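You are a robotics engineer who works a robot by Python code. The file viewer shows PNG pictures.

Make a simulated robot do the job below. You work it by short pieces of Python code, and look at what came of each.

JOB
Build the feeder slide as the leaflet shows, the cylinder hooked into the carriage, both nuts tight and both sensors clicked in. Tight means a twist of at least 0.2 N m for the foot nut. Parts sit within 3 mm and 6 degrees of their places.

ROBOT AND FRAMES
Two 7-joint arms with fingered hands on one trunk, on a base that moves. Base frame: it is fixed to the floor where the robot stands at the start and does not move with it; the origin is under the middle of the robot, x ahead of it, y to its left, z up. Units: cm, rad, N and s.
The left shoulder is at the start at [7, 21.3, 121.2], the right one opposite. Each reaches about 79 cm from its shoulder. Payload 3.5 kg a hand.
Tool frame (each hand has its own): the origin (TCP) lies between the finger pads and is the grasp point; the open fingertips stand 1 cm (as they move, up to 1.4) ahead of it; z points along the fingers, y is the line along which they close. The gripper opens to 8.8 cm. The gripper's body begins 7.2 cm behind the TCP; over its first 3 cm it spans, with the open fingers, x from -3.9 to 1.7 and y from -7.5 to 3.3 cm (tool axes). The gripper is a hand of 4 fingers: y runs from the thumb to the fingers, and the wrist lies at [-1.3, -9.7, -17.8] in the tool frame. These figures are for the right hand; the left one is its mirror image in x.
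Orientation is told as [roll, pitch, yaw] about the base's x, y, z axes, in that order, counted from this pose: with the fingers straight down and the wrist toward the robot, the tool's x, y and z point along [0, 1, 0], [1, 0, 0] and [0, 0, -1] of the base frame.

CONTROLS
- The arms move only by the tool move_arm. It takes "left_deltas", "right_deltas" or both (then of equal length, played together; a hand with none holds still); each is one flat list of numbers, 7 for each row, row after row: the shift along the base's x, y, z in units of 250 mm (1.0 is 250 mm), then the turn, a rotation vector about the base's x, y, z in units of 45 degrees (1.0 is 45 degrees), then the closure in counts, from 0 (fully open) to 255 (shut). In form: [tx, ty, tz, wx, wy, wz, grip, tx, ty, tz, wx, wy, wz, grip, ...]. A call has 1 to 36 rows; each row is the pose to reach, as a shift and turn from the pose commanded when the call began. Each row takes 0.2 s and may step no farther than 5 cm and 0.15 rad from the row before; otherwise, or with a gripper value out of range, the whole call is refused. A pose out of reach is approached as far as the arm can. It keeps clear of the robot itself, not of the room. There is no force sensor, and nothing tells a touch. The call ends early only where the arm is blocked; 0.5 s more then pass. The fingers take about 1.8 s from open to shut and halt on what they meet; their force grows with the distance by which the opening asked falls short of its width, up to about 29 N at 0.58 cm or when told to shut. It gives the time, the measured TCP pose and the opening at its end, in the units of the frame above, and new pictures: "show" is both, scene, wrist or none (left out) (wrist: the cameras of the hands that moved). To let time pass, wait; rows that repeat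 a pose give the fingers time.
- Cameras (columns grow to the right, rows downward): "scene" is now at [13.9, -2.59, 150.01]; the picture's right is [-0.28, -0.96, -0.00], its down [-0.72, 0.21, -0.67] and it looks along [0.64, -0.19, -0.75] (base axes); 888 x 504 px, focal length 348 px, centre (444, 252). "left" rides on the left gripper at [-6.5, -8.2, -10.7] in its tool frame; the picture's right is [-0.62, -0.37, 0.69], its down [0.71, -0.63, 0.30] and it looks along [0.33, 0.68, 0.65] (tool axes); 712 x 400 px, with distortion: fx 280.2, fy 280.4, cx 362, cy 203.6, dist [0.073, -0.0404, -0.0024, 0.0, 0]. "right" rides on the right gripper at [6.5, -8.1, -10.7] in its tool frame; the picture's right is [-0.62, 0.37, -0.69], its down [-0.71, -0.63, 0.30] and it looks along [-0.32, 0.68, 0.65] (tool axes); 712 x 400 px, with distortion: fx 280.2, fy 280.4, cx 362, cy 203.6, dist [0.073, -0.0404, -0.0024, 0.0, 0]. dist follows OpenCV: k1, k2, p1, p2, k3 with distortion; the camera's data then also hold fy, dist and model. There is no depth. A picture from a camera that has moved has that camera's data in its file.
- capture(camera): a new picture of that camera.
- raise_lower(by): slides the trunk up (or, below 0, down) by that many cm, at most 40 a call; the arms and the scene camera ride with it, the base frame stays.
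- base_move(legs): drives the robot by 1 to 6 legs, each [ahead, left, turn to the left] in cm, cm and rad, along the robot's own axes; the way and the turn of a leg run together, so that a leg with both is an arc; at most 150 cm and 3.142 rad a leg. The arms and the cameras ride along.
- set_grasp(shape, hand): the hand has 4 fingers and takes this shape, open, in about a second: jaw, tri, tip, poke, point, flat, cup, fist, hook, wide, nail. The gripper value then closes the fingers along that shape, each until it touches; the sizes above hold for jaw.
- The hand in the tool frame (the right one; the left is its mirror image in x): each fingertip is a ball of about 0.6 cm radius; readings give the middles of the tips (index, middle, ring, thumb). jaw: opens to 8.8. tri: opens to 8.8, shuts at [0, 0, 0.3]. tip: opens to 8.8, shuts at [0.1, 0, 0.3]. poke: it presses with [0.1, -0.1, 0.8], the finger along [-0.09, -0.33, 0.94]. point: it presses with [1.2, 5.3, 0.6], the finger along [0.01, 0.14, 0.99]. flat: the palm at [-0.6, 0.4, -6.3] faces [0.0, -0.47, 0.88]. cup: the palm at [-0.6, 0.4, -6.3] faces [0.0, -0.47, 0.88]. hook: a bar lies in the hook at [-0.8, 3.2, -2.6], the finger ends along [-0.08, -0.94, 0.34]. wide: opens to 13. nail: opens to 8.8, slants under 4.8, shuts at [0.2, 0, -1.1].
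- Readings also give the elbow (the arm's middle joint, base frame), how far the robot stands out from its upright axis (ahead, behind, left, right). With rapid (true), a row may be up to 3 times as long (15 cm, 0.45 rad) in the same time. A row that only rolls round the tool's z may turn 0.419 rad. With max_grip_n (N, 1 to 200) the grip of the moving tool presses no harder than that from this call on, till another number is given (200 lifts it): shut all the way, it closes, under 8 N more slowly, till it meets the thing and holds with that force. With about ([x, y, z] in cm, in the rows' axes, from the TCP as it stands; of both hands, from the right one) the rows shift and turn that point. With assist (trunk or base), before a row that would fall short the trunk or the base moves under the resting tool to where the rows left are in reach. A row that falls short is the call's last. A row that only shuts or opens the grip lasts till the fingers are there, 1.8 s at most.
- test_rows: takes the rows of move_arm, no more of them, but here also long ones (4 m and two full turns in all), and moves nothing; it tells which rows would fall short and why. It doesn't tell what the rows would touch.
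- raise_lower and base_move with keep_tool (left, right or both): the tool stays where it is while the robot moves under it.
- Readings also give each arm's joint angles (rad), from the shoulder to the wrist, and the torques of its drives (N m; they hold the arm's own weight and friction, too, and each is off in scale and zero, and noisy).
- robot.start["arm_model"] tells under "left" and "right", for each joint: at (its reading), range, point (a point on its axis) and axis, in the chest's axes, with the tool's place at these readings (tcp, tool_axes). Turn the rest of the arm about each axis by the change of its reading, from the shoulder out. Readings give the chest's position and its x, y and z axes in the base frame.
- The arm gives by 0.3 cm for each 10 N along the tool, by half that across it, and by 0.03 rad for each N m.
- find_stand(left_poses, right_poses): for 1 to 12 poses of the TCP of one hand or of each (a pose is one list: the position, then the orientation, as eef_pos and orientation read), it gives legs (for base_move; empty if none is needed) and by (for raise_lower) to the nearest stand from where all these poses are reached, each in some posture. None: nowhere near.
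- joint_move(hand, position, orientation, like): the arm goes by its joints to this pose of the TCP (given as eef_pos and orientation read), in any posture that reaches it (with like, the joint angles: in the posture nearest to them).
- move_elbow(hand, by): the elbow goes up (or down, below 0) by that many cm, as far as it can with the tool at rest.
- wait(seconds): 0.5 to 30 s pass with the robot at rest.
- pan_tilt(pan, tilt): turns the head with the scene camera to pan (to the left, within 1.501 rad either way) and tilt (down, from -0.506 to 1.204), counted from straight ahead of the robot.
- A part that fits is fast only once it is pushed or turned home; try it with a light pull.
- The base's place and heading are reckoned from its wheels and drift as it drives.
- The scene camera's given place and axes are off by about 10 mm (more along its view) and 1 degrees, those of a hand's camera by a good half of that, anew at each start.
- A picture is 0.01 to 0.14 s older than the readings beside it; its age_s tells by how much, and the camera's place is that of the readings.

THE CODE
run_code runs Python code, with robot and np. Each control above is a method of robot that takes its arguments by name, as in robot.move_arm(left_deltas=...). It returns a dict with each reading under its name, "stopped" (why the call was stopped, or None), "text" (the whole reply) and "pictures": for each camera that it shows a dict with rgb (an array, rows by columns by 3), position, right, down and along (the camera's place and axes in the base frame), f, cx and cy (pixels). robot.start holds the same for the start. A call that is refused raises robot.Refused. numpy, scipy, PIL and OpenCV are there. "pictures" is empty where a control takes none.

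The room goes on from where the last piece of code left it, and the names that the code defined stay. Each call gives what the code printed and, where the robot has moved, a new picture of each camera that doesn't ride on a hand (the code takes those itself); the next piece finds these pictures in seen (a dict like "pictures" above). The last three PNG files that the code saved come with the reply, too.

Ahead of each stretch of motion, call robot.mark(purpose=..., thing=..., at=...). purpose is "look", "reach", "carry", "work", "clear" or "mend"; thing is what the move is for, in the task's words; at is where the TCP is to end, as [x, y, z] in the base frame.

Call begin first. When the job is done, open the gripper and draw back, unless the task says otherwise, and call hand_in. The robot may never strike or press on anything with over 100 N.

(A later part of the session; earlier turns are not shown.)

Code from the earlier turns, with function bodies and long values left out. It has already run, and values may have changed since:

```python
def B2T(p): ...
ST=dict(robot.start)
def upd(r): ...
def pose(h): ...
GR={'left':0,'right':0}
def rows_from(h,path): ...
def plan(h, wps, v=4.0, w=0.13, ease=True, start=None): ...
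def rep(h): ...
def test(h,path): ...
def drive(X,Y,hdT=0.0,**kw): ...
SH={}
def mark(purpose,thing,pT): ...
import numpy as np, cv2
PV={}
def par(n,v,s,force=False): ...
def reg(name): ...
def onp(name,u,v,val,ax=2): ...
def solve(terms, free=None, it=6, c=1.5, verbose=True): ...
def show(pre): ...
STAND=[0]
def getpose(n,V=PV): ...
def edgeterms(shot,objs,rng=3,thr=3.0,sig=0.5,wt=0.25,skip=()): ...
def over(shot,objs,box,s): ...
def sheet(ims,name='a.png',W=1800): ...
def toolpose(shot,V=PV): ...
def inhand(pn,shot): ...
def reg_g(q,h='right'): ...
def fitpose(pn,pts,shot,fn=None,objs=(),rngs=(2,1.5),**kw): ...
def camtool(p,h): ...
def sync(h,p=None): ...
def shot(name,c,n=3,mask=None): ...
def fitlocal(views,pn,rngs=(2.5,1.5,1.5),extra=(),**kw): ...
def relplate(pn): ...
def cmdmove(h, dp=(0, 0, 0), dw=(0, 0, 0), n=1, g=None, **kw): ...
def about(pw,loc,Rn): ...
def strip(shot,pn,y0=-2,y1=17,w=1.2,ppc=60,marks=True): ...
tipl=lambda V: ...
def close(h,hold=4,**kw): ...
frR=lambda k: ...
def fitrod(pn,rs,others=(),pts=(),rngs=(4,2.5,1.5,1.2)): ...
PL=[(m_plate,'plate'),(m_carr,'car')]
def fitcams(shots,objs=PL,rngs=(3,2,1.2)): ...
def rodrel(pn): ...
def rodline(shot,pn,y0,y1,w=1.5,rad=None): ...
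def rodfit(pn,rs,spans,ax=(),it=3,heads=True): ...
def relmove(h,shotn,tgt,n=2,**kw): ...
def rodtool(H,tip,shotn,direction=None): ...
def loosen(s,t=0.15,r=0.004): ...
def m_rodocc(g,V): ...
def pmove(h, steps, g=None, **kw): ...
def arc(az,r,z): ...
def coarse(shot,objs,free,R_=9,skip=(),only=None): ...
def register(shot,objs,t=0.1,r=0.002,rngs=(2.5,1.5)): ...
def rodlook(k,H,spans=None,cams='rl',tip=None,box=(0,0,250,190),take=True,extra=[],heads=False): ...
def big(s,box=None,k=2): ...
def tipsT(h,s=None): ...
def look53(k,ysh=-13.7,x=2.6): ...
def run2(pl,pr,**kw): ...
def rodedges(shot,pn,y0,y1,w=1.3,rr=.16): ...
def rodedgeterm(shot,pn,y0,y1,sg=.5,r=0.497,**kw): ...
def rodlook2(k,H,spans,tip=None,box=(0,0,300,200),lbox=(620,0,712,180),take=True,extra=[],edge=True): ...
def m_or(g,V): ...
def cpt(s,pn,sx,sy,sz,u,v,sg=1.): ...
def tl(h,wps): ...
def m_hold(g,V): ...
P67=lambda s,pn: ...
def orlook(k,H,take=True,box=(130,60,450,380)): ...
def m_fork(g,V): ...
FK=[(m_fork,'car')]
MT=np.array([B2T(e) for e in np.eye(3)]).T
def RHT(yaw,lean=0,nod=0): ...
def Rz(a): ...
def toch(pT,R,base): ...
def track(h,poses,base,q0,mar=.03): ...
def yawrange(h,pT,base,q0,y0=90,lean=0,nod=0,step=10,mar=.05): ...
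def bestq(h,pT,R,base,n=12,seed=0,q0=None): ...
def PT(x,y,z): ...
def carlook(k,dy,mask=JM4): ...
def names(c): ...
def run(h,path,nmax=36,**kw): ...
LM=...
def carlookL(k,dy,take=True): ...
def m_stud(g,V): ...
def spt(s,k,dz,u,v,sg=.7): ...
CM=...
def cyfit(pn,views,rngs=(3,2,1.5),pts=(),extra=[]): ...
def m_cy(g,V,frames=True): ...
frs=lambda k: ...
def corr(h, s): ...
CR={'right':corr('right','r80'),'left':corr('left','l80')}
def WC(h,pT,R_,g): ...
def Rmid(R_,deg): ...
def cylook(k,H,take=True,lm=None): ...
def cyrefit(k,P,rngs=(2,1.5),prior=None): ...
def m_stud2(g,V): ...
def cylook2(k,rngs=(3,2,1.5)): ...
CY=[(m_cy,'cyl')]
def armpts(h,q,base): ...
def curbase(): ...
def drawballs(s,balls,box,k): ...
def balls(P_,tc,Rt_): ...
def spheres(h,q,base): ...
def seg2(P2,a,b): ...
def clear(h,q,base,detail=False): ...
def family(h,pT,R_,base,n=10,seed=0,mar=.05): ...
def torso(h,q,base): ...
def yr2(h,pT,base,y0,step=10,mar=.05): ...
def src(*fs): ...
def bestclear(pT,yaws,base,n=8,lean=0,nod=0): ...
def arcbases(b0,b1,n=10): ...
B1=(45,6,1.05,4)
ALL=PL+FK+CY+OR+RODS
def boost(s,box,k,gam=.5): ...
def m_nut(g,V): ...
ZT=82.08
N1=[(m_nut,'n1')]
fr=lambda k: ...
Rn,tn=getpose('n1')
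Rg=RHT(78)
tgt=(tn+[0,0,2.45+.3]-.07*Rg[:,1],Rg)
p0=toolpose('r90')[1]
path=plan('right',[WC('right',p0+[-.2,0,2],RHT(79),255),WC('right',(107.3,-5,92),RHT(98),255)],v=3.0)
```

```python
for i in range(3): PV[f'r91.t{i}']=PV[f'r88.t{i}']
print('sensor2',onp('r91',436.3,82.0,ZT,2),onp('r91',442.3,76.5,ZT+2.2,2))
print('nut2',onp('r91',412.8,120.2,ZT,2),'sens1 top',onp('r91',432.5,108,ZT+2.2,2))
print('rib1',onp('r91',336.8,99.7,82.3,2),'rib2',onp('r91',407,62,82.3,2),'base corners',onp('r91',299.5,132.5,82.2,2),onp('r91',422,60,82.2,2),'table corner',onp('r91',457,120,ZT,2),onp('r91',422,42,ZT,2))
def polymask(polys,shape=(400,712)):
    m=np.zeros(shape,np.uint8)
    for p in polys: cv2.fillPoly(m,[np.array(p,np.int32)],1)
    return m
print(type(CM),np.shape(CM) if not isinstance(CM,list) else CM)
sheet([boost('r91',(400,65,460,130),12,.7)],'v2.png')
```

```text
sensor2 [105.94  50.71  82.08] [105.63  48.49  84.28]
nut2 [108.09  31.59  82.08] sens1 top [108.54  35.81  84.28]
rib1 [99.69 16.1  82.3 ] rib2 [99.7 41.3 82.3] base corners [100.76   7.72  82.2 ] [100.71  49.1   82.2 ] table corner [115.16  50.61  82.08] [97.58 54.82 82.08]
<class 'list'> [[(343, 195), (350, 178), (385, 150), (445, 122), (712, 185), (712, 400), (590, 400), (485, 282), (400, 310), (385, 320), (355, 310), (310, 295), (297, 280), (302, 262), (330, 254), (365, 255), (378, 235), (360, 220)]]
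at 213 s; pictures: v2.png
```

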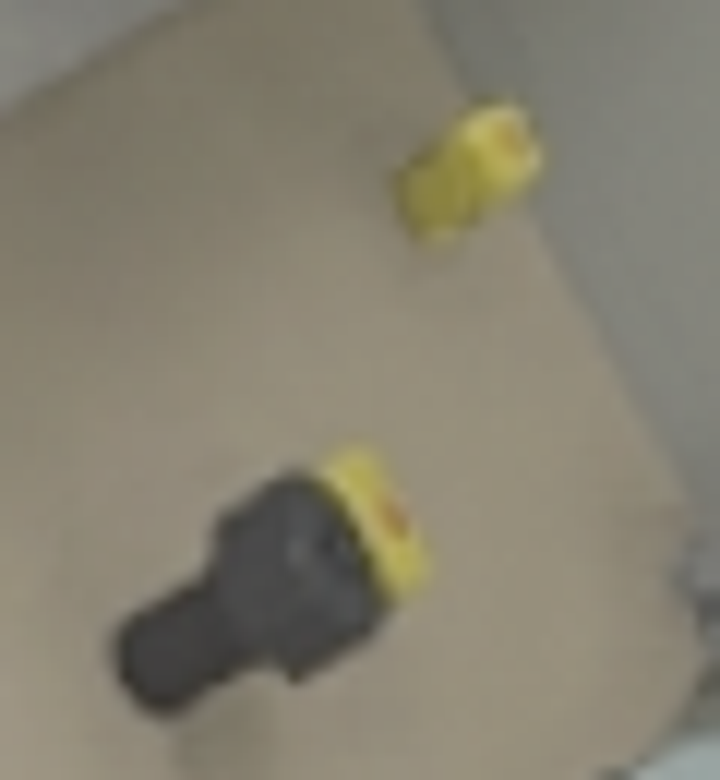

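```python
b0=curbase(); b0=(b0[0],b0[1],b0[2],4)
qr=np.array(ST['right_joint angles']); ql=np.array(ST['left_joint angles'])
pl_,Rl_=pose('left'); pl_=B2T(pl_)+[0,0,4]; Rl_=MT@Rl_
pr_,Rr_=pose('right'); pr_=B2T(pr_)+[0,0,4]; Rr_=MT@Rr_
for b in arcbases(b0,B1,6):
    qr,e=track('right',[(pr_,Rr_)],b,qr)[0]; ql,e2=track('left',[(pl_,Rl_)],b,ql)[0]
    print(np.round(b,2),qr.round(2),round(e,2),armpts('right',qr,b)[0][3].round(0),{k:float(v[0]) for k,v in clear('right',qr,b,True).items()},'L',ql.round(2),round(e2,2))
def tpath(wps,n=6):
    out=[]
    for (a,ya),(b,yb) in zip(wps[:-1],wps[1:]):
        for s in np.linspace(0,1,n+1)[1:]: out.append((np.array(a)*(1-s)+np.array(b)*s,ya*(1-s)+yb*s))
    return out
P_=tpath([(pr_,98),((92,-4,100),105),((78,10,101),135),((68,24,99),190),((63.2,31.4,93),250)],4)
q=qr
for p_,y in P_:
    q,e=track('right',[(p_,RHT(y))],B1,q)[0]; print(p_.round(1),round(y),q.round(2),round(e,2),armpts('right',q,B1)[0][3].round(0),round(clear('right',q,B1)[0],1),round(torso('right',q,B1),1))
for y in range(240,50,-20):
    q,e=track('right',[(np.array([63.2,31.4,90]),RHT(y))]*2,B1,q)[1]; print(y,q.round(2),round(e,2),armpts('right',q,B1)[0][3].round(0),round(clear('right',q,B1)[0],1),round(torso('right',q,B1),1))
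```

```text
[40.9   4.58  0.46  4.  ] [ 1.84  0.74  0.33  0.96 -0.22 -1.02 -1.67] 0.0 [ 85. -19. 128.] {'panel': 14.1, 'wedge': 18.1, 'wall': 2.3, 'lwall': 62.9} L [ 2.71  0.39 -0.39  2.26 -0.45 -0.09 -1.16] 0.0
[41.63  4.65  0.56  4.  ] [ 2.    0.88  0.17  1.13 -0.22 -0.95 -1.72] 0.0 [ 87. -19. 130.] {'panel': 14.0, 'wedge': 18.1, 'wall': 2.3, 'lwall': 62.8} L [ 2.64  0.33 -0.26  2.21 -0.45 -0.1  -1.12] 0.0
[42.35  4.78  0.66  4.  ] [ 2.2   1.01 -0.04  1.26 -0.19 -0.91 -1.79] 0.0 [ 88. -19. 132.] {'panel': 14.0, 'wedge': 18.1, 'wall': 2.3, 'lwall': 62.8} L [ 2.58  0.27 -0.15  2.16 -0.45 -0.12 -1.08] 0.0
[43.06  4.99  0.75  4.  ] [ 2.47  1.11 -0.31  1.36 -0.15 -0.88 -1.86] 0.0 [ 88. -19. 133.] {'panel': 14.0, 'wedge': 18.0, 'wall': 2.3, 'lwall': 62.7} L [ 2.53  0.2  -0.04  2.1  -0.45 -0.14 -1.05] 0.0
[43.74  5.26  0.85  4.  ] [ 2.81  1.16 -0.7   1.43 -0.16 -0.87 -1.9 ] 0.0 [ 89. -18. 134.] {'panel': 14.0, 'wedge': 18.0, 'wall': 2.3, 'lwall': 62.1} L [ 2.49  0.13  0.05  2.04 -0.45 -0.16 -1.02] 0.0
[44.39  5.6   0.95  4.  ] [ 2.93  1.13 -1.08  1.45 -0.5  -0.84 -1.75] 0.01 [ 91. -14. 135.] {'panel': 14.0, 'wedge': 18.0, 'wall': 2.3, 'lwall': 59.7} L [ 2.46  0.06  0.14  1.97 -0.45 -0.19 -1.  ] 0.0
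[45.    6.    1.05  4.  ] [ 2.93  1.13 -1.39  1.41 -0.87 -0.79 -1.59] 0.01 [ 93. -10. 135.] {'panel': 13.9, 'wedge': 17.9, 'wall': 2.3, 'lwall': 57.1} L [ 2.42 -0.01  0.22  1.91 -0.45 -0.22 -0.98] 0.0
[103.7  -4.5  97. ] 100 [ 2.89  1.02 -1.45  1.61 -0.92 -0.71 -1.68] 0.0 [ 92.  -9. 137.] 10.7 39.4
[99.8 -4.3 98. ] 102 [ 2.84  0.93 -1.51  1.8  -0.96 -0.66 -1.79] 0.0 [ 91.  -7. 140.] 8.0 35.9
[95.9 -4.2 99. ] 103 [ 2.8   0.85 -1.57  1.97 -0.98 -0.62 -1.91] 0.0 [ 91.  -6. 141.] 6.2 31.9
[ 92.  -4. 100.] 105 [ 2.77  0.78 -1.63  2.13 -1.01 -0.61 -2.05] 0.0 [ 90.  -4. 143.] 5.3 27.9
[ 88.5  -0.5 100.2] 112 [ 2.67  0.68 -1.52  2.29 -0.96 -0.57 -2.19] 0.01 [ 90.  -1. 144.] 3.1 23.4
[ 85.    3.  100.5] 120 [ 2.6   0.57 -1.4   2.44 -0.91 -0.52 -2.3 ] 0.01 [ 89.   3. 145.] 5.7 19.1
[ 81.5   6.5 100.8] 128 [ 2.07  0.37 -1.36  2.48 -1.44 -0.51 -2.29] 4.26 [ 90.  15. 137.] 6.6 16.2
[ 78.  10. 101.] 135 [ 2.04  0.2  -1.22  2.48 -1.44 -0.51 -2.21] 5.9 [ 87.  19. 137.] 7.0 14.1
[ 75.5  13.5 100.5] 149 [ 2.03 -0.05 -1.07  2.48 -1.44 -0.45 -2.18] 5.14 [ 82.  24. 137.] 8.7 11.8
[ 73.  17. 100.] 162 [ 2.07 -0.29 -0.93  2.48 -1.44 -0.39 -2.14] 3.42 [ 75.  27. 137.] 11.5 9.8
[70.5 20.5 99.5] 176 [ 2.25 -0.37 -0.61  2.44 -1.22 -0.35 -2.11] 0.0 [ 71.  26. 141.] 14.1 8.6
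[68. 24. 99.] 190 [ 2.33 -0.37 -0.31  2.29 -1.06 -0.43 -2.03] 0.0 [ 70.  25. 142.] 15.2 9.3
[66.8 25.8 97.5] 205 [ 2.31 -0.37 -0.15  2.14 -0.92 -0.54 -2.09] 0.01 [ 69.  26. 141.] 14.6 9.7
[65.6 27.7 96. ] 220 [ 2.26 -0.37  0.01  2.   -0.76 -0.68 -2.2 ] 0.01 [ 69.  27. 140.] 14.6 10.3
[64.4 29.6 94.5] 235 [ 2.2  -0.37  0.17  1.86 -0.53 -0.82 -2.38] 0.02 [ 69.  27. 139.] 15.3 11.4
[63.2 31.4 93. ] 250 [ 2.13 -0.37  0.35  1.74 -0.18 -0.96 -2.67] 0.0 [ 69.  28. 137.] 16.6 12.3
240 [ 2.01 -0.31  0.33  1.71 -0.16 -0.87 -2.58] 0.0 [ 72.  29. 134.] 14.3 12.9
220 [ 1.99 -0.13  0.38  1.78 -0.14 -0.73 -2.36] 0.01 [ 77.  28. 134.] 13.7 13.3
200 [ 1.97  0.02  0.41  1.89 -0.14 -0.53 -2.16] 0.01 [ 81.  26. 134.] 14.1 14.1
180 [ 1.96  0.15  0.43  2.01 -0.13 -0.28 -1.97] 0.01 [ 84.  24. 134.] 15.6 14.7
160 [ 1.94  0.25  0.45  2.13 -0.13  0.01 -1.77] 0.01 [ 86.  23. 133.] 15.6 10.9
140 [ 1.92  0.29  0.47  2.24 -0.11  0.32 -1.54] 0.01 [ 87.  22. 132.] 16.0 7.4
120 [ 1.88  0.27  0.51  2.33 -0.05  0.66 -1.23] 0.0 [ 87.  23. 131.] 17.0 5.3
100 [ 1.9   0.08  0.59  2.38  0.3   0.94 -0.53] 0.01 [ 82.  26. 132.] 17.7 4.5
80 [ 1.89 -0.29  0.73  2.37  1.06  0.9   0.68] 0.01 [ 72.  30. 132.] 16.4 4.7
60 [ 1.79 -0.37  0.86  2.29  1.44  0.65  1.2 ] 0.08 [ 69.  31. 129.] 15.4 2.1
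at 213 s; pictures: none, as the robot has not moved
```

```python
def sweep(h,pT,base,q,y0,step,mar=.06,lim=400,tmin=2):
    y=y0; out=[]
    while abs(y-y0)<lim:
        q2,e=track(h,[(np.array(pT,float),RHT(y+step))]*2,base,q,mar)[1]
        if e>.05 or np.abs(q2-q).max()>.7 or torso(h,q2,base)<tmin: break
        q=q2; y+=step; out.append((y,q))
    return y,out
for base in (curbase(),B1,(42,2,1.05,4),(45,3,1.05,4),(45,4,1.0,4)):
    for nm,pT in (('near',(63.2,31.4,90)),('far',(72.7,31.5,90))):
        q,e=track('right',[(np.array(pT,float),RHT(160))]*3,base,[1.94,.25,.45,2.1,-.13,0,-1.77],.06)[-1]
        lo,o1=sweep('right',pT,base,q,160,-10); hi,o2=sweep('right',pT,base,q,160,10)
        print(np.round(base,2),nm,round(e,2),lo,hi,o1[-1][1].round(2),o2[-1][1].round(2))
```

```text
[40.9   4.58  0.46 -0.1 ] near 0.02 60 180 [ 1.8  -0.34  1.17  1.94  1.1   0.6   0.1 ] [ 1.88 -0.34  0.76  1.38  0.06 -0.87 -2.05]
[40.9   4.58  0.46 -0.1 ] far 0.0 30 180 [ 1.82 -0.34  1.1   1.72  1.26  0.43  0.45] [ 1.82 -0.31  0.55  1.11 -0.15 -1.11 -2.03]
[45.    6.    1.05  4.  ] near 0.02 70 250 [ 1.82 -0.34  0.81  2.34  1.32  0.78  1.  ] [ 2.01 -0.34  0.39  1.69 -0.01 -0.92 -2.77]
[45.    6.    1.05  4.  ] far 0.0 -130 250 [ 1.57  0.32  1.16  1.5   1.32 -0.65  2.88] [ 2.01 -0.29  0.11  1.64 -0.18 -0.98 -2.9 ]
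[42.    2.    1.05  4.  ] near 0.0 30 250 [ 1.81 -0.34  0.89  2.01  1.41  0.3   1.31] [ 1.95 -0.34  0.29  1.49 -0.06 -1.07 -2.8 ]
[42.    2.    1.05  4.  ] far 0.0 -140 250 [ 1.55  0.27  1.14  1.21  1.36 -0.75  2.81] [ 1.92 -0.28  0.    1.4  -0.31 -1.13 -2.84]
[45.    3.    1.05  4.  ] near 0.0 60 250 [ 1.84 -0.34  0.85  2.2   1.29  0.62  1.01] [ 1.96 -0.34  0.41  1.54  0.06 -1.02 -2.81]
[45.    3.    1.05  4.  ] far 0.0 -140 250 [ 1.52  0.3   1.24  1.35  1.34 -0.66  2.94] [ 1.96 -0.31  0.08  1.49 -0.25 -1.08 -2.83]
[45.  4.  1.  4.] near 0.0 60 250 [ 1.8  -0.34  0.89  2.19  1.35  0.65  0.98] [ 1.94 -0.34  0.51  1.53  0.24 -1.02 -2.92]
[45.  4.  1.  4.] far 0.0 -140 250 [ 1.53  0.25  1.21  1.35  1.32 -0.68  2.94] [ 1.96 -0.34  0.12  1.49 -0.21 -1.08 -2.85]
at 213 s; pictures: none, as the robot has not moved
```

```python
SW=[]
for pT in ((63.2,31.4,89),(72.7,31.5,89),(63.2,31.4,93),(72.7,31.5,93)):
    q,e=track('right',[(np.array(pT,float),RHT(160))]*3,B1,[1.94,.25,.45,2.1,-.13,0,-1.77],.06)[-1]
    for st_ in (-15,15):
        for y,qq in sweep('right',pT,B1,q,160,st_)[1]: SW.append(spheres('right',qq,B1))
SW=np.concatenate(SW); print(SW.shape)
camL=np.array([-6.5,-8.2,-10.7]); RcL=np.array([[-0.62,-0.37,0.69],[0.71,-0.63,0.30],[0.33,0.68,0.65]])
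mL=np.zeros((400,712),np.uint8)
for p_ in LM: cv2.fillPoly(mL,[np.array(p_,np.int32)],1)
mL=cv2.dilate(mL,np.ones((25,25),np.uint8))
def seeL(pT,R_,X):
    d=RcL@(R_.T@(np.array(X)-pT)-camL)
    if d[2]<2: return None
    x,y=d[:2]/d[2]; r2=x*x+y*y
    if r2>1.7: return None
    k=1+.073*r2-.0404*r2*r2; u,v=362+280*x*k,203.6+280*y*k
    if not(20<u<690 and 20<v<380) or mL[int(v),int(u)]: return None
    return u,v
def handsph(pT,R_):
    S=[]
    for c,r_ in (([1.3,-9.7,-17.8],3.8),([1.3,-7,-14],3.6),([1.2,-3.5,-9.5],3.3),([1,0,-6.5],2.9),([1,2.5,-4.5],2.6),([-6.9,-8.7,-11.6],2.2),([-3,-7.5,-13],1.5),([-.5,5,0],1),([2.3,5,0],1),([0,-5,0],1),([0,-4,-4],1.8)): S.append((*(pT+R_@np.array(c)),r_))
    return np.array(S)
rs=np.random.RandomState(1); cand=[]
tg=[(63.2,31.4,86.3),(63.2,31.4,91.5),(72.7,31.5,86.3),(72.7,31.5,91.5),(68,27.6,91),(68,35.2,91)]
for i in range(40000):
    pT=np.array([rs.uniform(50,70),rs.uniform(40,58),rs.uniform(86,104)]); ang=(rs.uniform(-60,20),rs.uniform(-40,40),rs.uniform(-45,30)); R_=RHT(*ang)
    if any(seeL(pT,R_,X) is None for X in tg): continue
    H_=handsph(pT,R_)
    if (H_[:,1]+H_[:,3]).max()>60 or (H_[:,2]-H_[:,3]).min()<88: continue
    dmin=(np.linalg.norm(H_[:,None,:3]-SW[None,:,:3],axis=2)-H_[:,None,3]-SW[None,:,3]).min()
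    if dmin<3: continue
    c=pT+R_@camL; d=c-[66,31.4,89]; cand.append((np.linalg.norm(d)+.15*np.degrees(np.arcsin(d[2]/np.linalg.norm(d)))+.03*sum(abs(a) for a in ang[1:]),pT,ang,dmin,c))
cand.sort(key=lambda c:c[0]); print(len(cand))
ql0=np.array(ST['left_joint angles'])
for c in cand[:12]:
    qa,ea=track('left',[(c[1],RHT(*c[2]))]*3,curbase(),ql0,.1)[-1]; qb,eb=track('left',[(c[1]+[0,0,0],RHT(*c[2]))]*3,B1,qa,.1)[-1]
    print(round(c[0],1),c[1].round(1),np.round(c[2]),round(c[3],1),c[4].round(1),round(ea,2),qa.round(2),round(eb,2),qb.round(2))
```

```text
(1722, 5)
1820
25.3 [65.5 45.7 92.8] [-26.   4. -42.] 3.6 [50.7 45.6 94.7] 0.0 [ 2.11  1.4  -0.    1.96 -0.67 -0.47 -2.02] 0.01 [ 1.44  0.61  0.7   1.54 -0.68 -0.52 -1.85]
25.4 [62.4 43.4 92.5] [  2. -14. -33.] 3.3 [50.  37.7 98.5] 0.02 [ 2.52  1.37 -0.61  2.33 -0.83  0.08 -1.88] 14.43 [ 2.87  2.47 -0.26  2.2   0.49  0.11 -2.38]
25.7 [61.6 42.5 91.7] [ 17. -26. -28.] 3.4 [50.9 35.6 99.6] 0.01 [ 2.44  1.47 -0.59  2.4  -0.88  0.24 -1.75] 4.66 [ 2.87  2.47 -0.33  2.2   0.39  0.22 -2.16]
25.7 [65.1 44.7 90.3] [  2. -22. -14.] 5.3 [ 54.6  41.5 100.5] 0.01 [ 2.26  0.95 -0.31  2.14 -0.68  0.05 -1.26] 0.01 [ 1.75  0.41  0.43  1.76 -0.45 -0.06 -1.13]
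26.0 [66.1 42.5 91.2] [ -8. -21. -15.] 3.2 [ 55.   40.9 101.1] 0.01 [ 2.25  0.88 -0.26  2.13 -0.68 -0.04 -1.3 ] 0.0 [ 1.77  0.34  0.41  1.74 -0.49 -0.16 -1.17]
26.0 [63.5 45.5 92.5] [-22.   4. -38.] 3.5 [48.9 44.1 95.4] 0.0 [ 2.37  1.31 -0.39  2.07 -0.77 -0.34 -2.05] 0.0 [ 1.53  0.67  0.61  1.7  -0.63 -0.38 -1.91]
26.3 [59.  40.9 91.6] [  8. -16. -31.] 3.1 [47.3 34.2 98.1] 0.32 [ 1.83  1.16 -0.37  2.41 -1.37  0.12 -2.  ] 0.0 [ 1.57  0.69  0.33  2.12 -0.89  0.24 -1.74]
26.4 [61.5 43.1 92.1] [ -9. -13. -37.] 3.5 [47.8 39.7 97.1] 0.0 [ 2.52  1.38 -0.61  2.2  -0.8  -0.2  -1.87] 7.5 [ 2.87  2.47  0.11  2.07  1.11 -0.02 -2.54]
26.5 [60.  41.8 91.7] [ 11. -28. -35.] 4.2 [48.1 35.5 98.2] 0.01 [ 2.54  1.53 -0.78  2.34 -0.97  0.02 -1.82] 3.34 [ 2.87  2.47 -0.3   2.13  0.45  0.05 -2.17]
26.5 [65.2 43.8 90.5] [-20. -13.  -7.] 3.6 [ 54.9  43.  101.4] 0.0 [ 2.28  0.69 -0.29  2.07 -0.6  -0.16 -1.36] 0.0 [ 1.87  0.18  0.32  1.66 -0.44 -0.29 -1.25]
26.7 [61.3 44.2 91.8] [ -4. -17. -35.] 4.9 [48.1 40.  97.6] 0.02 [ 2.53  1.37 -0.65  2.2  -0.83 -0.14 -1.78] 7.23 [ 2.87  2.47  0.12  2.07  1.08  0.03 -2.46]
26.9 [66.4 44.7 90.2] [ -8. -22.  -3.] 3.4 [ 57.4  43.8 102.1] 0.0 [ 2.24  0.71 -0.24  1.99 -0.58 -0.19 -1.08] 0.0 [ 1.82  0.17  0.34  1.55 -0.43 -0.34 -0.98]
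at 213 s; pictures: none, as the robot has not moved
```

```python
upd(robot.raise_lower(by=4.0))
for h in ('left','right'): sync(h); rep(h)
print(curbase())
pT=np.array([65,45.8,91.]); RL=RHT(-8,-16,-15); H_=handsph(pT,RL)
print([np.round(seeL(pT,RL,X)) if seeL(pT,RL,X) else None for X in tg],(np.linalg.norm(H_[:,None,:3]-SW[None,:,:3],axis=2)-H_[:,None,3]-SW[None,:,3]).min(),(H_[:,1]+H_[:,3]).max())
A_,b_=CR['right']; CR['left']=CR['right']
pr=plan('right',[WC('right',(96,-4,98),RHT(105),255),WC('right',(82,4,100),RHT(125),255),WC('right',(71,20,100),RHT(155),255),WC('right',(65,29.5,98),RHT(172),255)],v=4.3)
pl=plan('left',[WC('left',pT,RL,GR['left'])],v=1.6,w=.06)
q=np.array(ST['right_joint angles'])
for p_,R_,g in pr:
    q,e=track('right',[(B2T(p_),MT@R_)],curbase(),q)[0]; print(B2T(p_).round(1),q.round(2),round(e,2),round(clear('right',q,curbase())[0],1),round(torso('right',q,curbase()),1))
pe,Re=B2T(pr[-1][0]),MT@pr[-1][1]; ql=np.array(ST['left_joint angles'])
for b in arcbases(curbase(),B1,4):
    q,e=track('right',[(pe,Re)]*2,b,q)[1]; ql,e2=track('left',[(pT,RL)]*3,b,ql)[2]; print(np.round(b,2),q.round(2),round(e,2),round(torso('right',q,b),1),ql.round(2),round(e2,2),armpts('left',ql,b)[0][3].round(0),clear('left',ql,b,True)['lwall'])
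print(len(pr),len(pl)); test('right',pr); test('left',pl)
```

```text
left T [ 66.16  45.87 104.83] rpy(deg) [  0.    0.2 -14.4] w 8.8 q [2.719, 0.386, -0.405, 2.272, -0.457, -0.089, -1.159] elbowT [ 44.  43. 148.] tau [8.17, -5.42, 1.35, -2.59, -0.85, 0.2, 0.08] t 213.7
right T [107.62  -4.66  96.14] rpy(deg) [-0.2 -0.3 98.1] w 1.9 q [1.854, 0.749, 0.335, 0.969, -0.197, -1.028, -1.695] elbowT [ 85. -19. 128.] tau [14.64, -2.37, 2.36, -4.73, -0.46, 0.0, 0.05] t 213.7
(np.float64(40.90130628756147), np.float64(4.582613225124375), 0.459, 3.8299999999999983)
[array([653., 152.]), array([647.,  60.]), array([511., 118.]), array([490.,  58.]), None, array([495., 111.])] 5.513586568014546 56.79040463939584
[105.3  -4.8  96.5] [ 1.96  0.77  0.25  1.14 -0.19 -0.96 -1.72] 0.0 12.4 42.6
[101.3  -4.6  97.2] [ 2.13  0.78  0.12  1.39 -0.17 -0.86 -1.78] 0.01 9.4 39.2
[97.5 -4.  97.8] [ 2.26  0.78  0.03  1.58 -0.15 -0.78 -1.83] 0.0 6.9 35.8
[93.8 -3.  98.4] [ 2.35  0.75 -0.02  1.74 -0.14 -0.72 -1.88] 0.0 5.0 32.8
[90.1 -1.4 99.1] [ 2.41  0.71 -0.04  1.88 -0.13 -0.67 -1.92] 0.0 3.0 29.3
[86.4  0.7 99.7] [ 2.45  0.65 -0.01  2.   -0.13 -0.62 -1.94] 0.0 4.2 25.6
[ 83.3   3.2 100. ] [ 2.44  0.59  0.05  2.09 -0.13 -0.57 -1.94] 0.0 7.2 22.5
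[ 80.7   5.9 100. ] [ 2.41  0.52  0.13  2.12 -0.13 -0.54 -1.93] 0.0 8.2 20.3
[ 78.3   9.  100. ] [ 2.36  0.43  0.23  2.13 -0.14 -0.52 -1.91] 0.0 8.7 18.8
[ 76.   12.4 100. ] [ 2.31  0.33  0.34  2.1  -0.15 -0.53 -1.88] 0.0 10.4 17.9
[ 73.8  15.9 100. ] [ 2.26  0.22  0.44  2.04 -0.15 -0.55 -1.85] 0.0 12.0 17.0
[ 71.6  19.3 100. ] [ 2.22  0.11  0.53  1.96 -0.16 -0.59 -1.83] 0.0 13.7 16.3
[69.5 22.7 99.8] [ 2.18  0.    0.6   1.86 -0.16 -0.64 -1.82] 0.0 15.4 15.5
[67.4 26.  99.1] [ 2.12 -0.12  0.66  1.73 -0.15 -0.71 -1.82] 0.0 16.7 14.9
[65.8 28.5 98.4] [ 2.08 -0.21  0.68  1.61 -0.15 -0.77 -1.82] 0.0 17.6 14.8
[65.1 29.7 98. ] [ 2.05 -0.25  0.69  1.55 -0.15 -0.8  -1.83] 0.0 18.1 14.9
[40.9   4.58  0.46  4.  ] [ 2.05 -0.26  0.69  1.55 -0.15 -0.8  -1.83] 0.0 14.9 [ 2.09  0.94 -0.2   2.   -0.69 -0.05 -1.41] 0.0 [ 41.  55. 131.] (np.float64(3.8), 0)
[41.99  4.7   0.61  4.  ] [ 2.1  -0.12  0.64  1.73 -0.15 -0.66 -1.81] 0.0 15.0 [ 1.98  0.81 -0.    1.94 -0.63 -0.06 -1.36] 0.0 [ 40.  55. 130.] (np.float64(4.3), 0)
[43.06  4.99  0.75  4.  ] [ 2.14  0.02  0.58  1.9  -0.14 -0.54 -1.81] 0.01 15.1 [ 1.91  0.65  0.14  1.87 -0.59 -0.08 -1.3 ] 0.02 [ 39.  54. 130.] (np.float64(5.3), 0)
[44.07  5.42  0.9   4.  ] [ 2.2   0.15  0.5   2.07 -0.14 -0.41 -1.81] 0.01 14.8 [ 1.85  0.5   0.25  1.79 -0.56 -0.12 -1.25] 0.01 [ 37.  53. 129.] (np.float64(5.7), 1)
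[45.    6.    1.05  4.  ] [ 2.25  0.29  0.4   2.23 -0.13 -0.29 -1.83] 0.01 13.4 [ 1.8   0.34  0.35  1.7  -0.53 -0.17 -1.21] 0.01 [ 36.  51. 129.] (np.float64(6.0), 1)
16 11
every row is in reach
right fingertips at the last pose, as now bent (base frame): [[69.6, 6.1, 97.6], [70.3, 7.5, 97.6], [72.6, 7.8, 103.4], [72.6, 5.4, 97.7]]
every row is in reach
left fingertips at the last pose, as now bent (base frame): [[81.0, 19.1, 92.3], [81.7, 20.2, 91.9], [82.3, 21.5, 91.8], [72.4, 23.3, 89.8]]
at 214 s; pictures: scene
```

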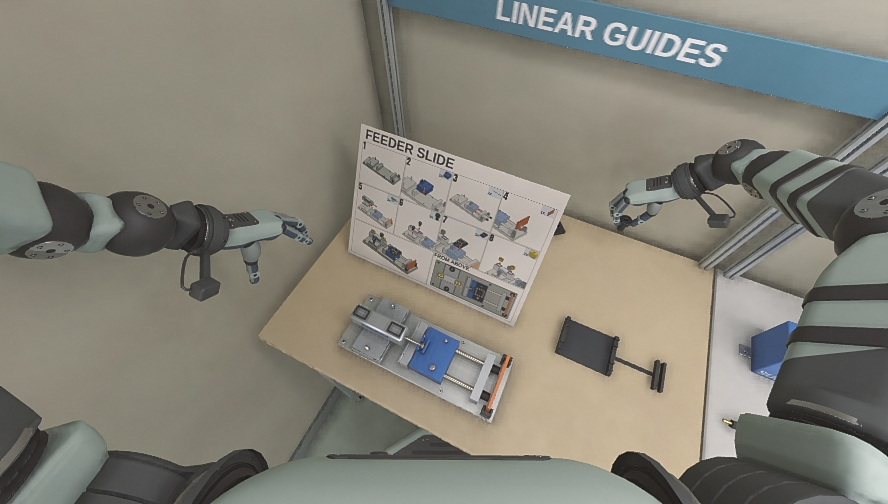

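```python
print('wall foot',onp('s87',285,460,0,2),onp('s87',332,386,0,2))
pr=plan('right',[WC('right',(96,-5.5,98),RHT(105),255),WC('right',(82,2.5,100),RHT(125),255),WC('right',(71,19.5,100),RHT(155),255),WC('right',(65,29.5,98),RHT(172),255)],v=4.3)
r=run('right',pr)
if not r['stopped']:
    r=drive(45,6,1.05,keep_tool='both')
    STAND[0]=3
    for k,s in (('x',.5),('y',.5),('z',.1),('a',.01)): par('st3.'+k,PV['st2.'+k],s)
    for h in ('left','right'): sync(h); rep(h)
    print(curbase(),ST['right_fingertips'])
    shot('r92','right',3); shot('l92','left',3)
    big('r92',None,2.2).save('v1.png'); big('l92',None,2).save('v3.png')
```

```text
wall foot [29.19 63.02  0.  ] [58.02 62.97  0.  ]
right T [65.09 29.74 97.92] rpy(deg) [  0.1   0.2 172.3] w 1.9 q [2.063, -0.251, 0.691, 1.569, -0.148, -0.787, -1.834] elbowT [ 75.   8. 136.] tau [12.84, 2.95, 2.61, -3.45, -0.59, -0.01, -0.01] t 218.3
leg [ 4.01535117 -1.80065903] 0.5910000000000001
None [44.84252099  5.61843497  0.        ] [44.12, -9.79, 0.709] [50.1, 26.5, 26.7, 35.5]
left T [ 65.75  46.11 104.89] rpy(deg) [  0.2  -0.  -13.5] w 8.8 q [2.442, -0.023, 0.215, 1.925, -0.464, -0.195, -0.965] elbowT [ 41.  40. 146.] tau [11.12, 1.91, 1.54, -3.98, -0.75, 0.27, 0.05] t 223.6
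right T [64.86 29.85 97.95] rpy(deg) [  0.1  -0.1 173. ] w 1.98 q [2.258, 0.297, 0.4, 2.25, -0.127, -0.284, -1.841] elbowT [ 85.  18. 141.] tau [10.91, -0.22, 2.3, -1.24, -0.62, -0.17, 0.07] t 223.6
(np.float64(44.842520986723734), np.float64(5.61843497383756), 1.052, 3.9399999999999977) [[0.7, 1.41, 0.28], [-0.73, 1.31, 0.13], [-2.03, -0.42, -5.44], [-0.03, -1.54, 0.09]]
at 224 s; pictures: scene, v1.png, v3.png
```

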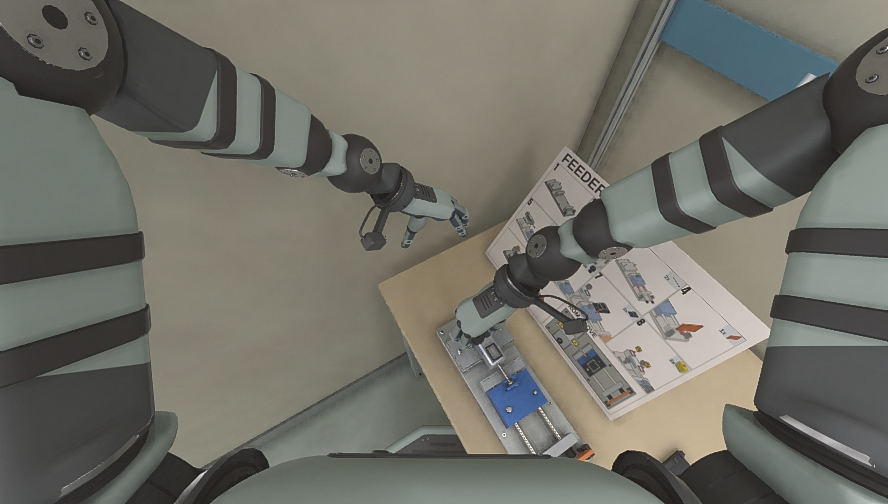

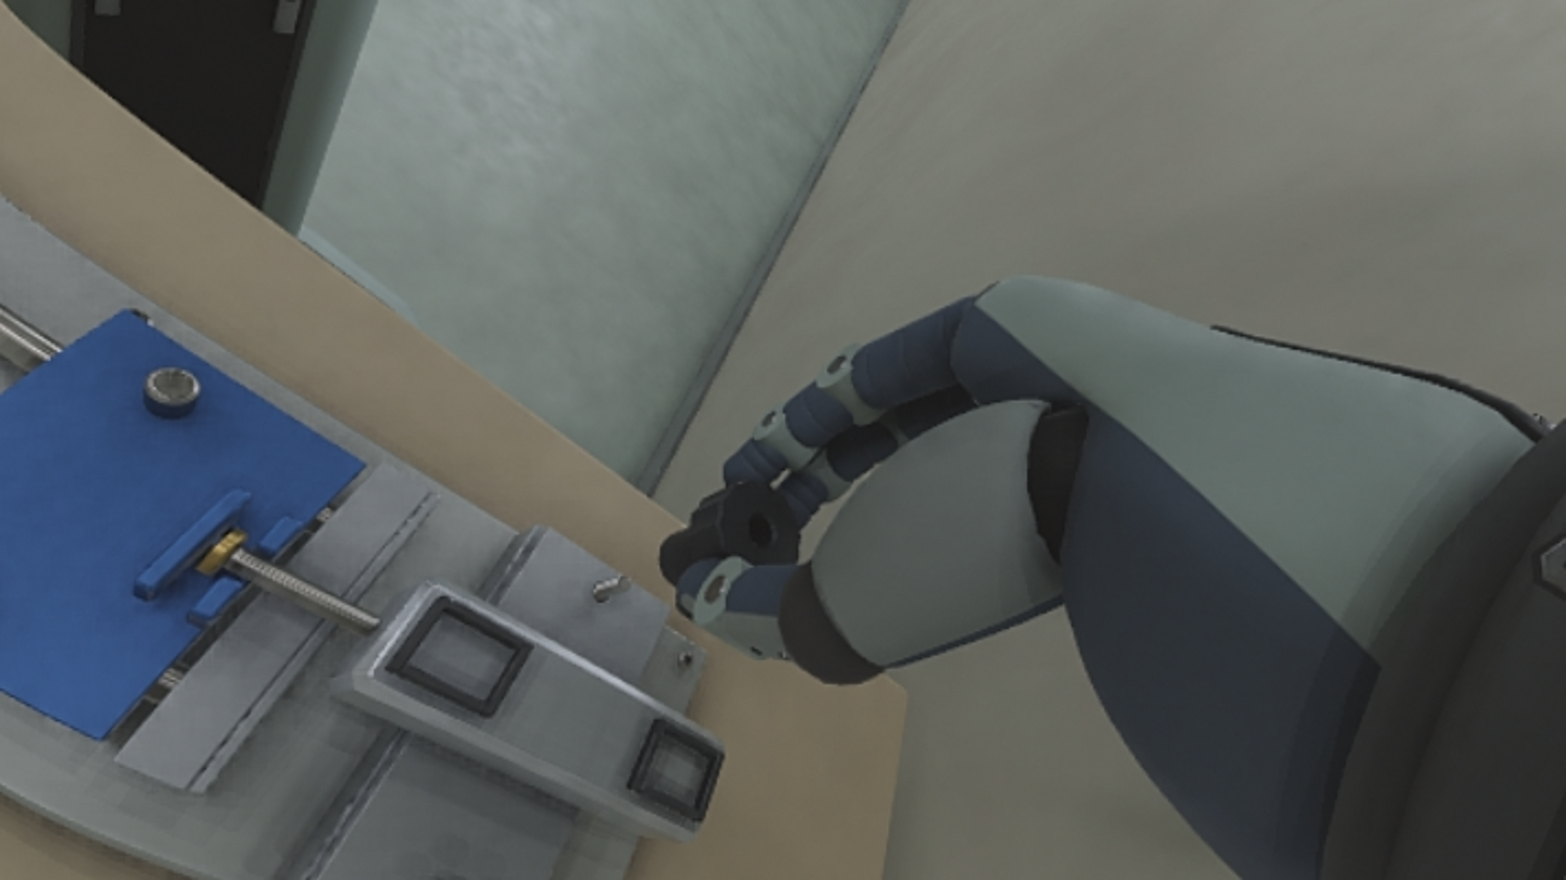

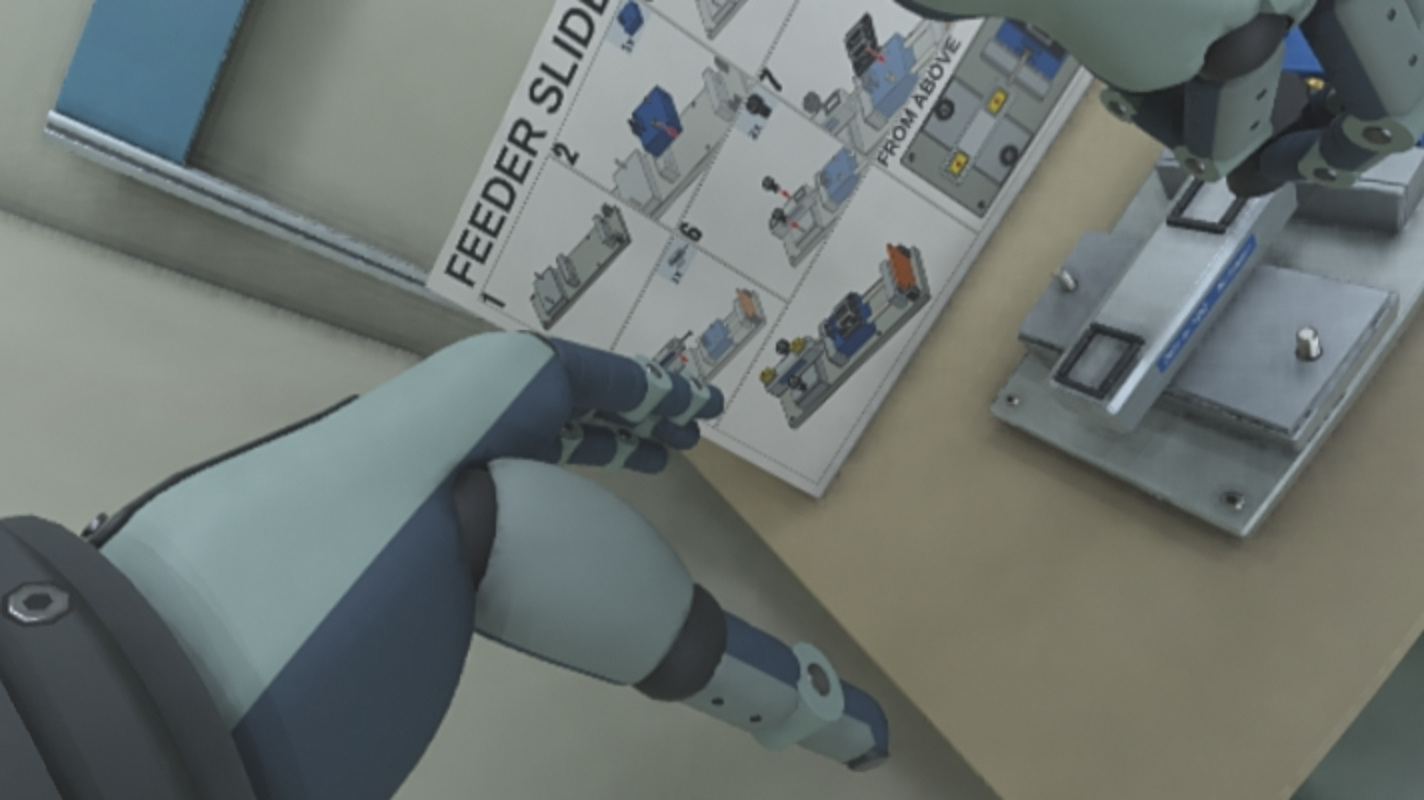

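```python
TM=[[(326,208),(338,192),(346,178),(385,150),(445,122),(712,185),(712,400),(590,400),(485,282),(400,312),(380,316),(350,303),(315,292),(304,278),(305,262),(316,252),(334,249),(345,253),(363,255),(362,240),(355,226),(342,218),(330,221)]]
SH['r92']['mask']=TM+[[(296,240),(315,220),(345,215),(370,230),(370,265),(300,270)]]
SH['l92']['mask']=LM+[[(440,0),(550,65),(590,95),(630,102),(712,95),(712,0)]]
for s in ('l92','r92'): reg(s)
fr=lambda k:k.startswith('st3.')
print(coarse('r92',PL+CY+FK,fr))
for rg in (3,2,1.5):
    solve(edgeterms('l92',PL+CY,rg)+edgeterms('r92',PL+CY+FK,rg),free=lambda k:k.startswith(('st3.','l92.','r92.')),it=2,verbose=False)
show('st3'); show('l92'); show('r92')
sheet([over('l92',ALL,(480,50,712,280),3),over('r92',ALL,(0,130,380,400),3)],'v1.png')
```

```text
[4.5 1. ]
st3.x=-0.25(0.04) st3.y=-0.38(0.03) st3.z=-0.13(0.04) st3.a=-0.0126(0.0015)
l92.t0=0.00(0.03) l92.r0=-0.0002(0.0013) l92.t1=-0.00(0.03) l92.r1=-0.0005(0.0013) l92.t2=-0.00(0.04) l92.r2=0.0003(0.0013)
r92.t0=-0.00(0.03) r92.r0=-0.0013(0.0012) r92.t1=0.00(0.03) r92.r1=0.0000(0.0013) r92.t2=-0.01(0.03) r92.r2=-0.0005(0.0013)
at 224 s; pictures: v1.png
```

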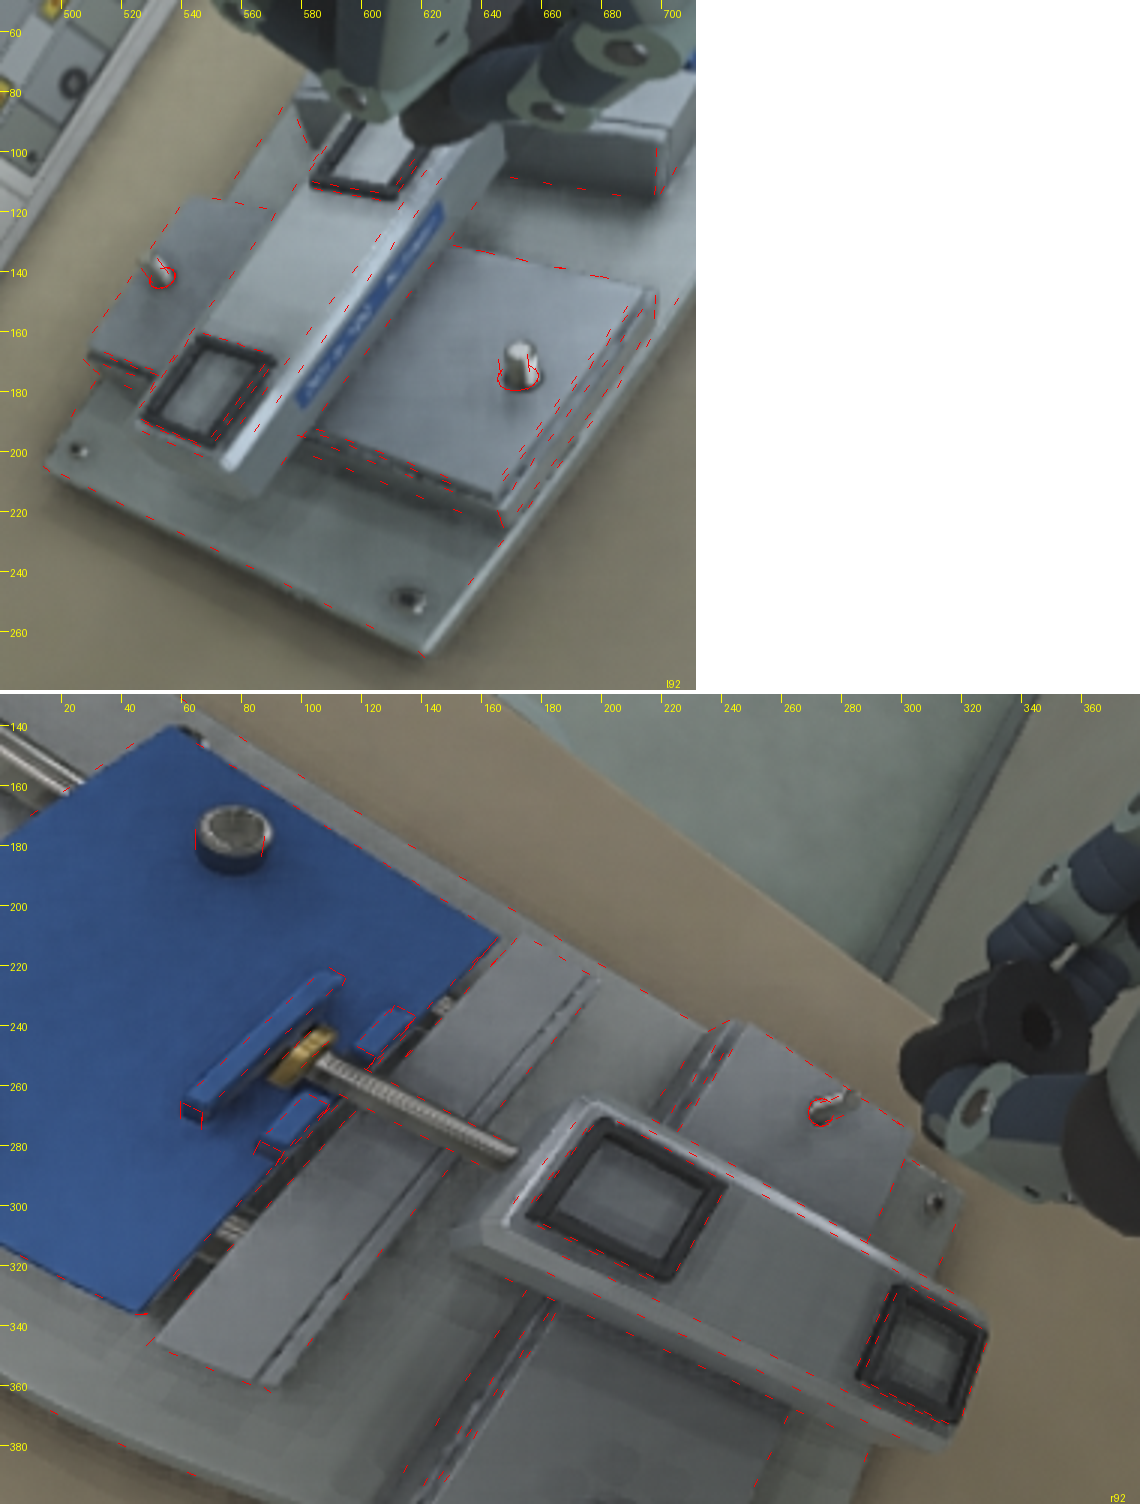

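```python
CR['right']=corr('right','r92'); CR['left']=corr('left','l92')
SN=PT(PV['S.xn'],PV['S.yn'],PV['P.ph']+PV['S.h']); SF=PT(PV['S.xf'],PV['S.yf'],PV['P.ph']+PV['S.h']); print(SN,SF)
pr=plan('right',[WC('right',SN+[0,0,2.72+1.3],RHT(244),255)],v=3,w=.135)
pT=np.array([65,45.5,91.]); RL=RHT(-10,-16,-13)
pl=plan('left',[WC('left',pT,RL,GR['left'])],v=1.8,w=.06)
ql=np.array(ST['left_joint angles'])
for p_,R_,g in pl[::3]+pl[-1:]:
    ql,e=track('left',[(B2T(p_),MT@R_)],curbase(),ql)[0]; print(B2T(p_).round(1),ql.round(2),round(e,2),clear('left',ql,curbase(),True)['lwall'])
print(len(pr),len(pl),[B2T(p[0]).round(1).tolist() for p in pr[::3]])
t1=test('right',pr); t2=test('left',pl)
if 'every row' in t1['text'] and 'every row' in t2['text']:
    r=run2(pl,pr)
    shot('r93','right',4,mask=TM); shot('l93','left',4,mask=LM); print(ST['right_fingertips'])
    big('r93',None,2.2).save('v1.png'); big('l93',None,2.2).save('v3.png')
```

```text
[63.18120745 31.37981935 87.96359272] [72.66345937 31.4740776  87.96359272]
[ 65.7  46.1 104. ] [ 2.39  0.    0.19  1.9  -0.48 -0.2  -0.98] 0.0 (np.float64(10.0), 1)
[65.4 46.  99.2] [ 2.2   0.08  0.17  1.85 -0.55 -0.15 -1.04] 0.01 (np.float64(7.9), 1)
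[65.1 45.9 94.5] [ 2.    0.15  0.17  1.75 -0.63 -0.15 -1.08] 0.01 (np.float64(6.2), 1)
[64.9 45.9 91.1] [ 1.85  0.2   0.18  1.65 -0.69 -0.17 -1.09] 0.0 (np.float64(5.4), 1)
[64.9 45.9 91.1] [ 1.85  0.2   0.18  1.65 -0.69 -0.17 -1.09] 0.0 (np.float64(5.4), 1)
11 10 [[64.8, 30.0, 97.6], [64.3, 30.5, 95.8], [63.7, 31.1, 94.0], [63.3, 31.6, 92.3]]
right hand would fall short: row 10, 11 (row 10: the arm would meet the other arm; short by 0.7 cm and 0.14 rad; the last pose is in reach with the trunk moved by -5.0 cm; with assist the robot looks for a place from which the rows are in reach)
right fingertips at the last pose, as now bent (base frame): [[69.5, 7.2, 91.8], [68.5, 8.2, 91.9], [68.8, 10.4, 97.6], [71.2, 9.8, 91.9]]
every row is in reach
left fingertips at the last pose, as now bent (base frame): [[80.7, 18.8, 92.2], [81.5, 19.9, 91.7], [82.1, 21.2, 91.6], [72.2, 23.4, 90.0]]
at 224 s; pictures: scene
```

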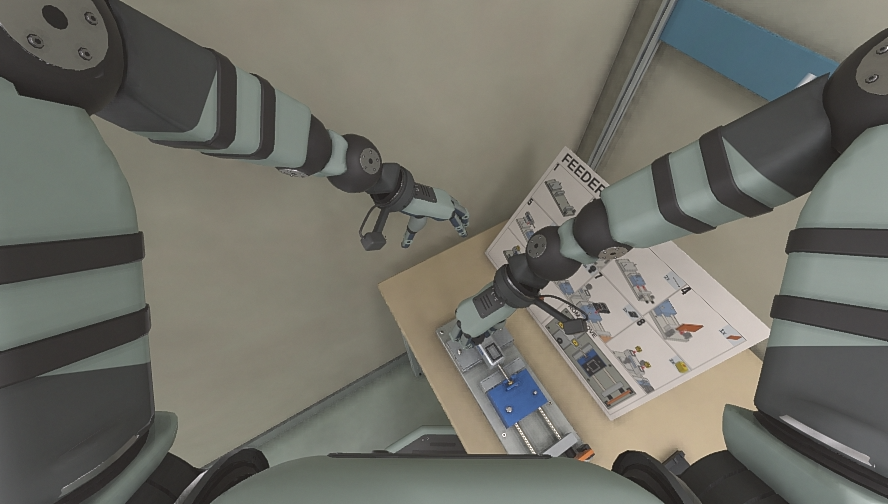

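```python
pl=plan('left',[WC('left',pT,RL,GR['left'])],v=2.4,w=.08)
n=max(len(pl),len(pr)); pl2=pl+[pl[-1]]*(n-len(pl))
t=robot.test_rows(left_deltas=rows_from('left',pl2),right_deltas=rows_from('right',pr)); print(len(pl),t['text'])
if 'short' not in t['text']:
    r=run2(pl,pr)
    shot('r93','right',4,mask=TM); shot('l93','left',4,mask=LM); print(ST['right_fingertips'])
    big('r93',None,2.2).save('v1.png'); big('l93',None,2.2).save('v3.png')
```

```text
8 every row is in reach
left fingertips at the last pose, as now bent (base frame): [[80.7, 18.8, 92.2], [81.5, 19.9, 91.7], [82.1, 21.2, 91.6], [72.2, 23.4, 90.0]]
right fingertips at the last pose, as now bent (base frame): [[69.5, 7.2, 91.8], [68.5, 8.2, 91.9], [68.8, 10.4, 97.6], [71.2, 9.8, 91.9]]
left T [65.06 45.77 91.26] rpy(deg) [-16.3 -12.7  -5.7] w 8.8 q [1.864, 0.178, 0.185, 1.679, -0.686, -0.138, -1.094] elbowT [ 40.  50. 131.] tau [13.63, -0.31, 3.29, -1.95, -1.11, 0.2, 0.08] t 226.8
right T [63.17 31.62 92.17] rpy(deg) [  -0.1   -0.1 -115.5] w 1.95 q [2.096, -0.312, 0.353, 1.759, -0.155, -0.906, -2.627] elbowT [ 71.  28. 136.] tau [12.55, 2.7, 1.04, -2.28, -0.16, -0.36, 0.04] t 226.8
[[0.75, 1.38, 0.32], [-0.64, 1.48, 0.18], [-2.03, -0.42, -5.44], [-0.03, -1.54, 0.09]]
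at 227 s; pictures: scene, v1.png, v3.png
```

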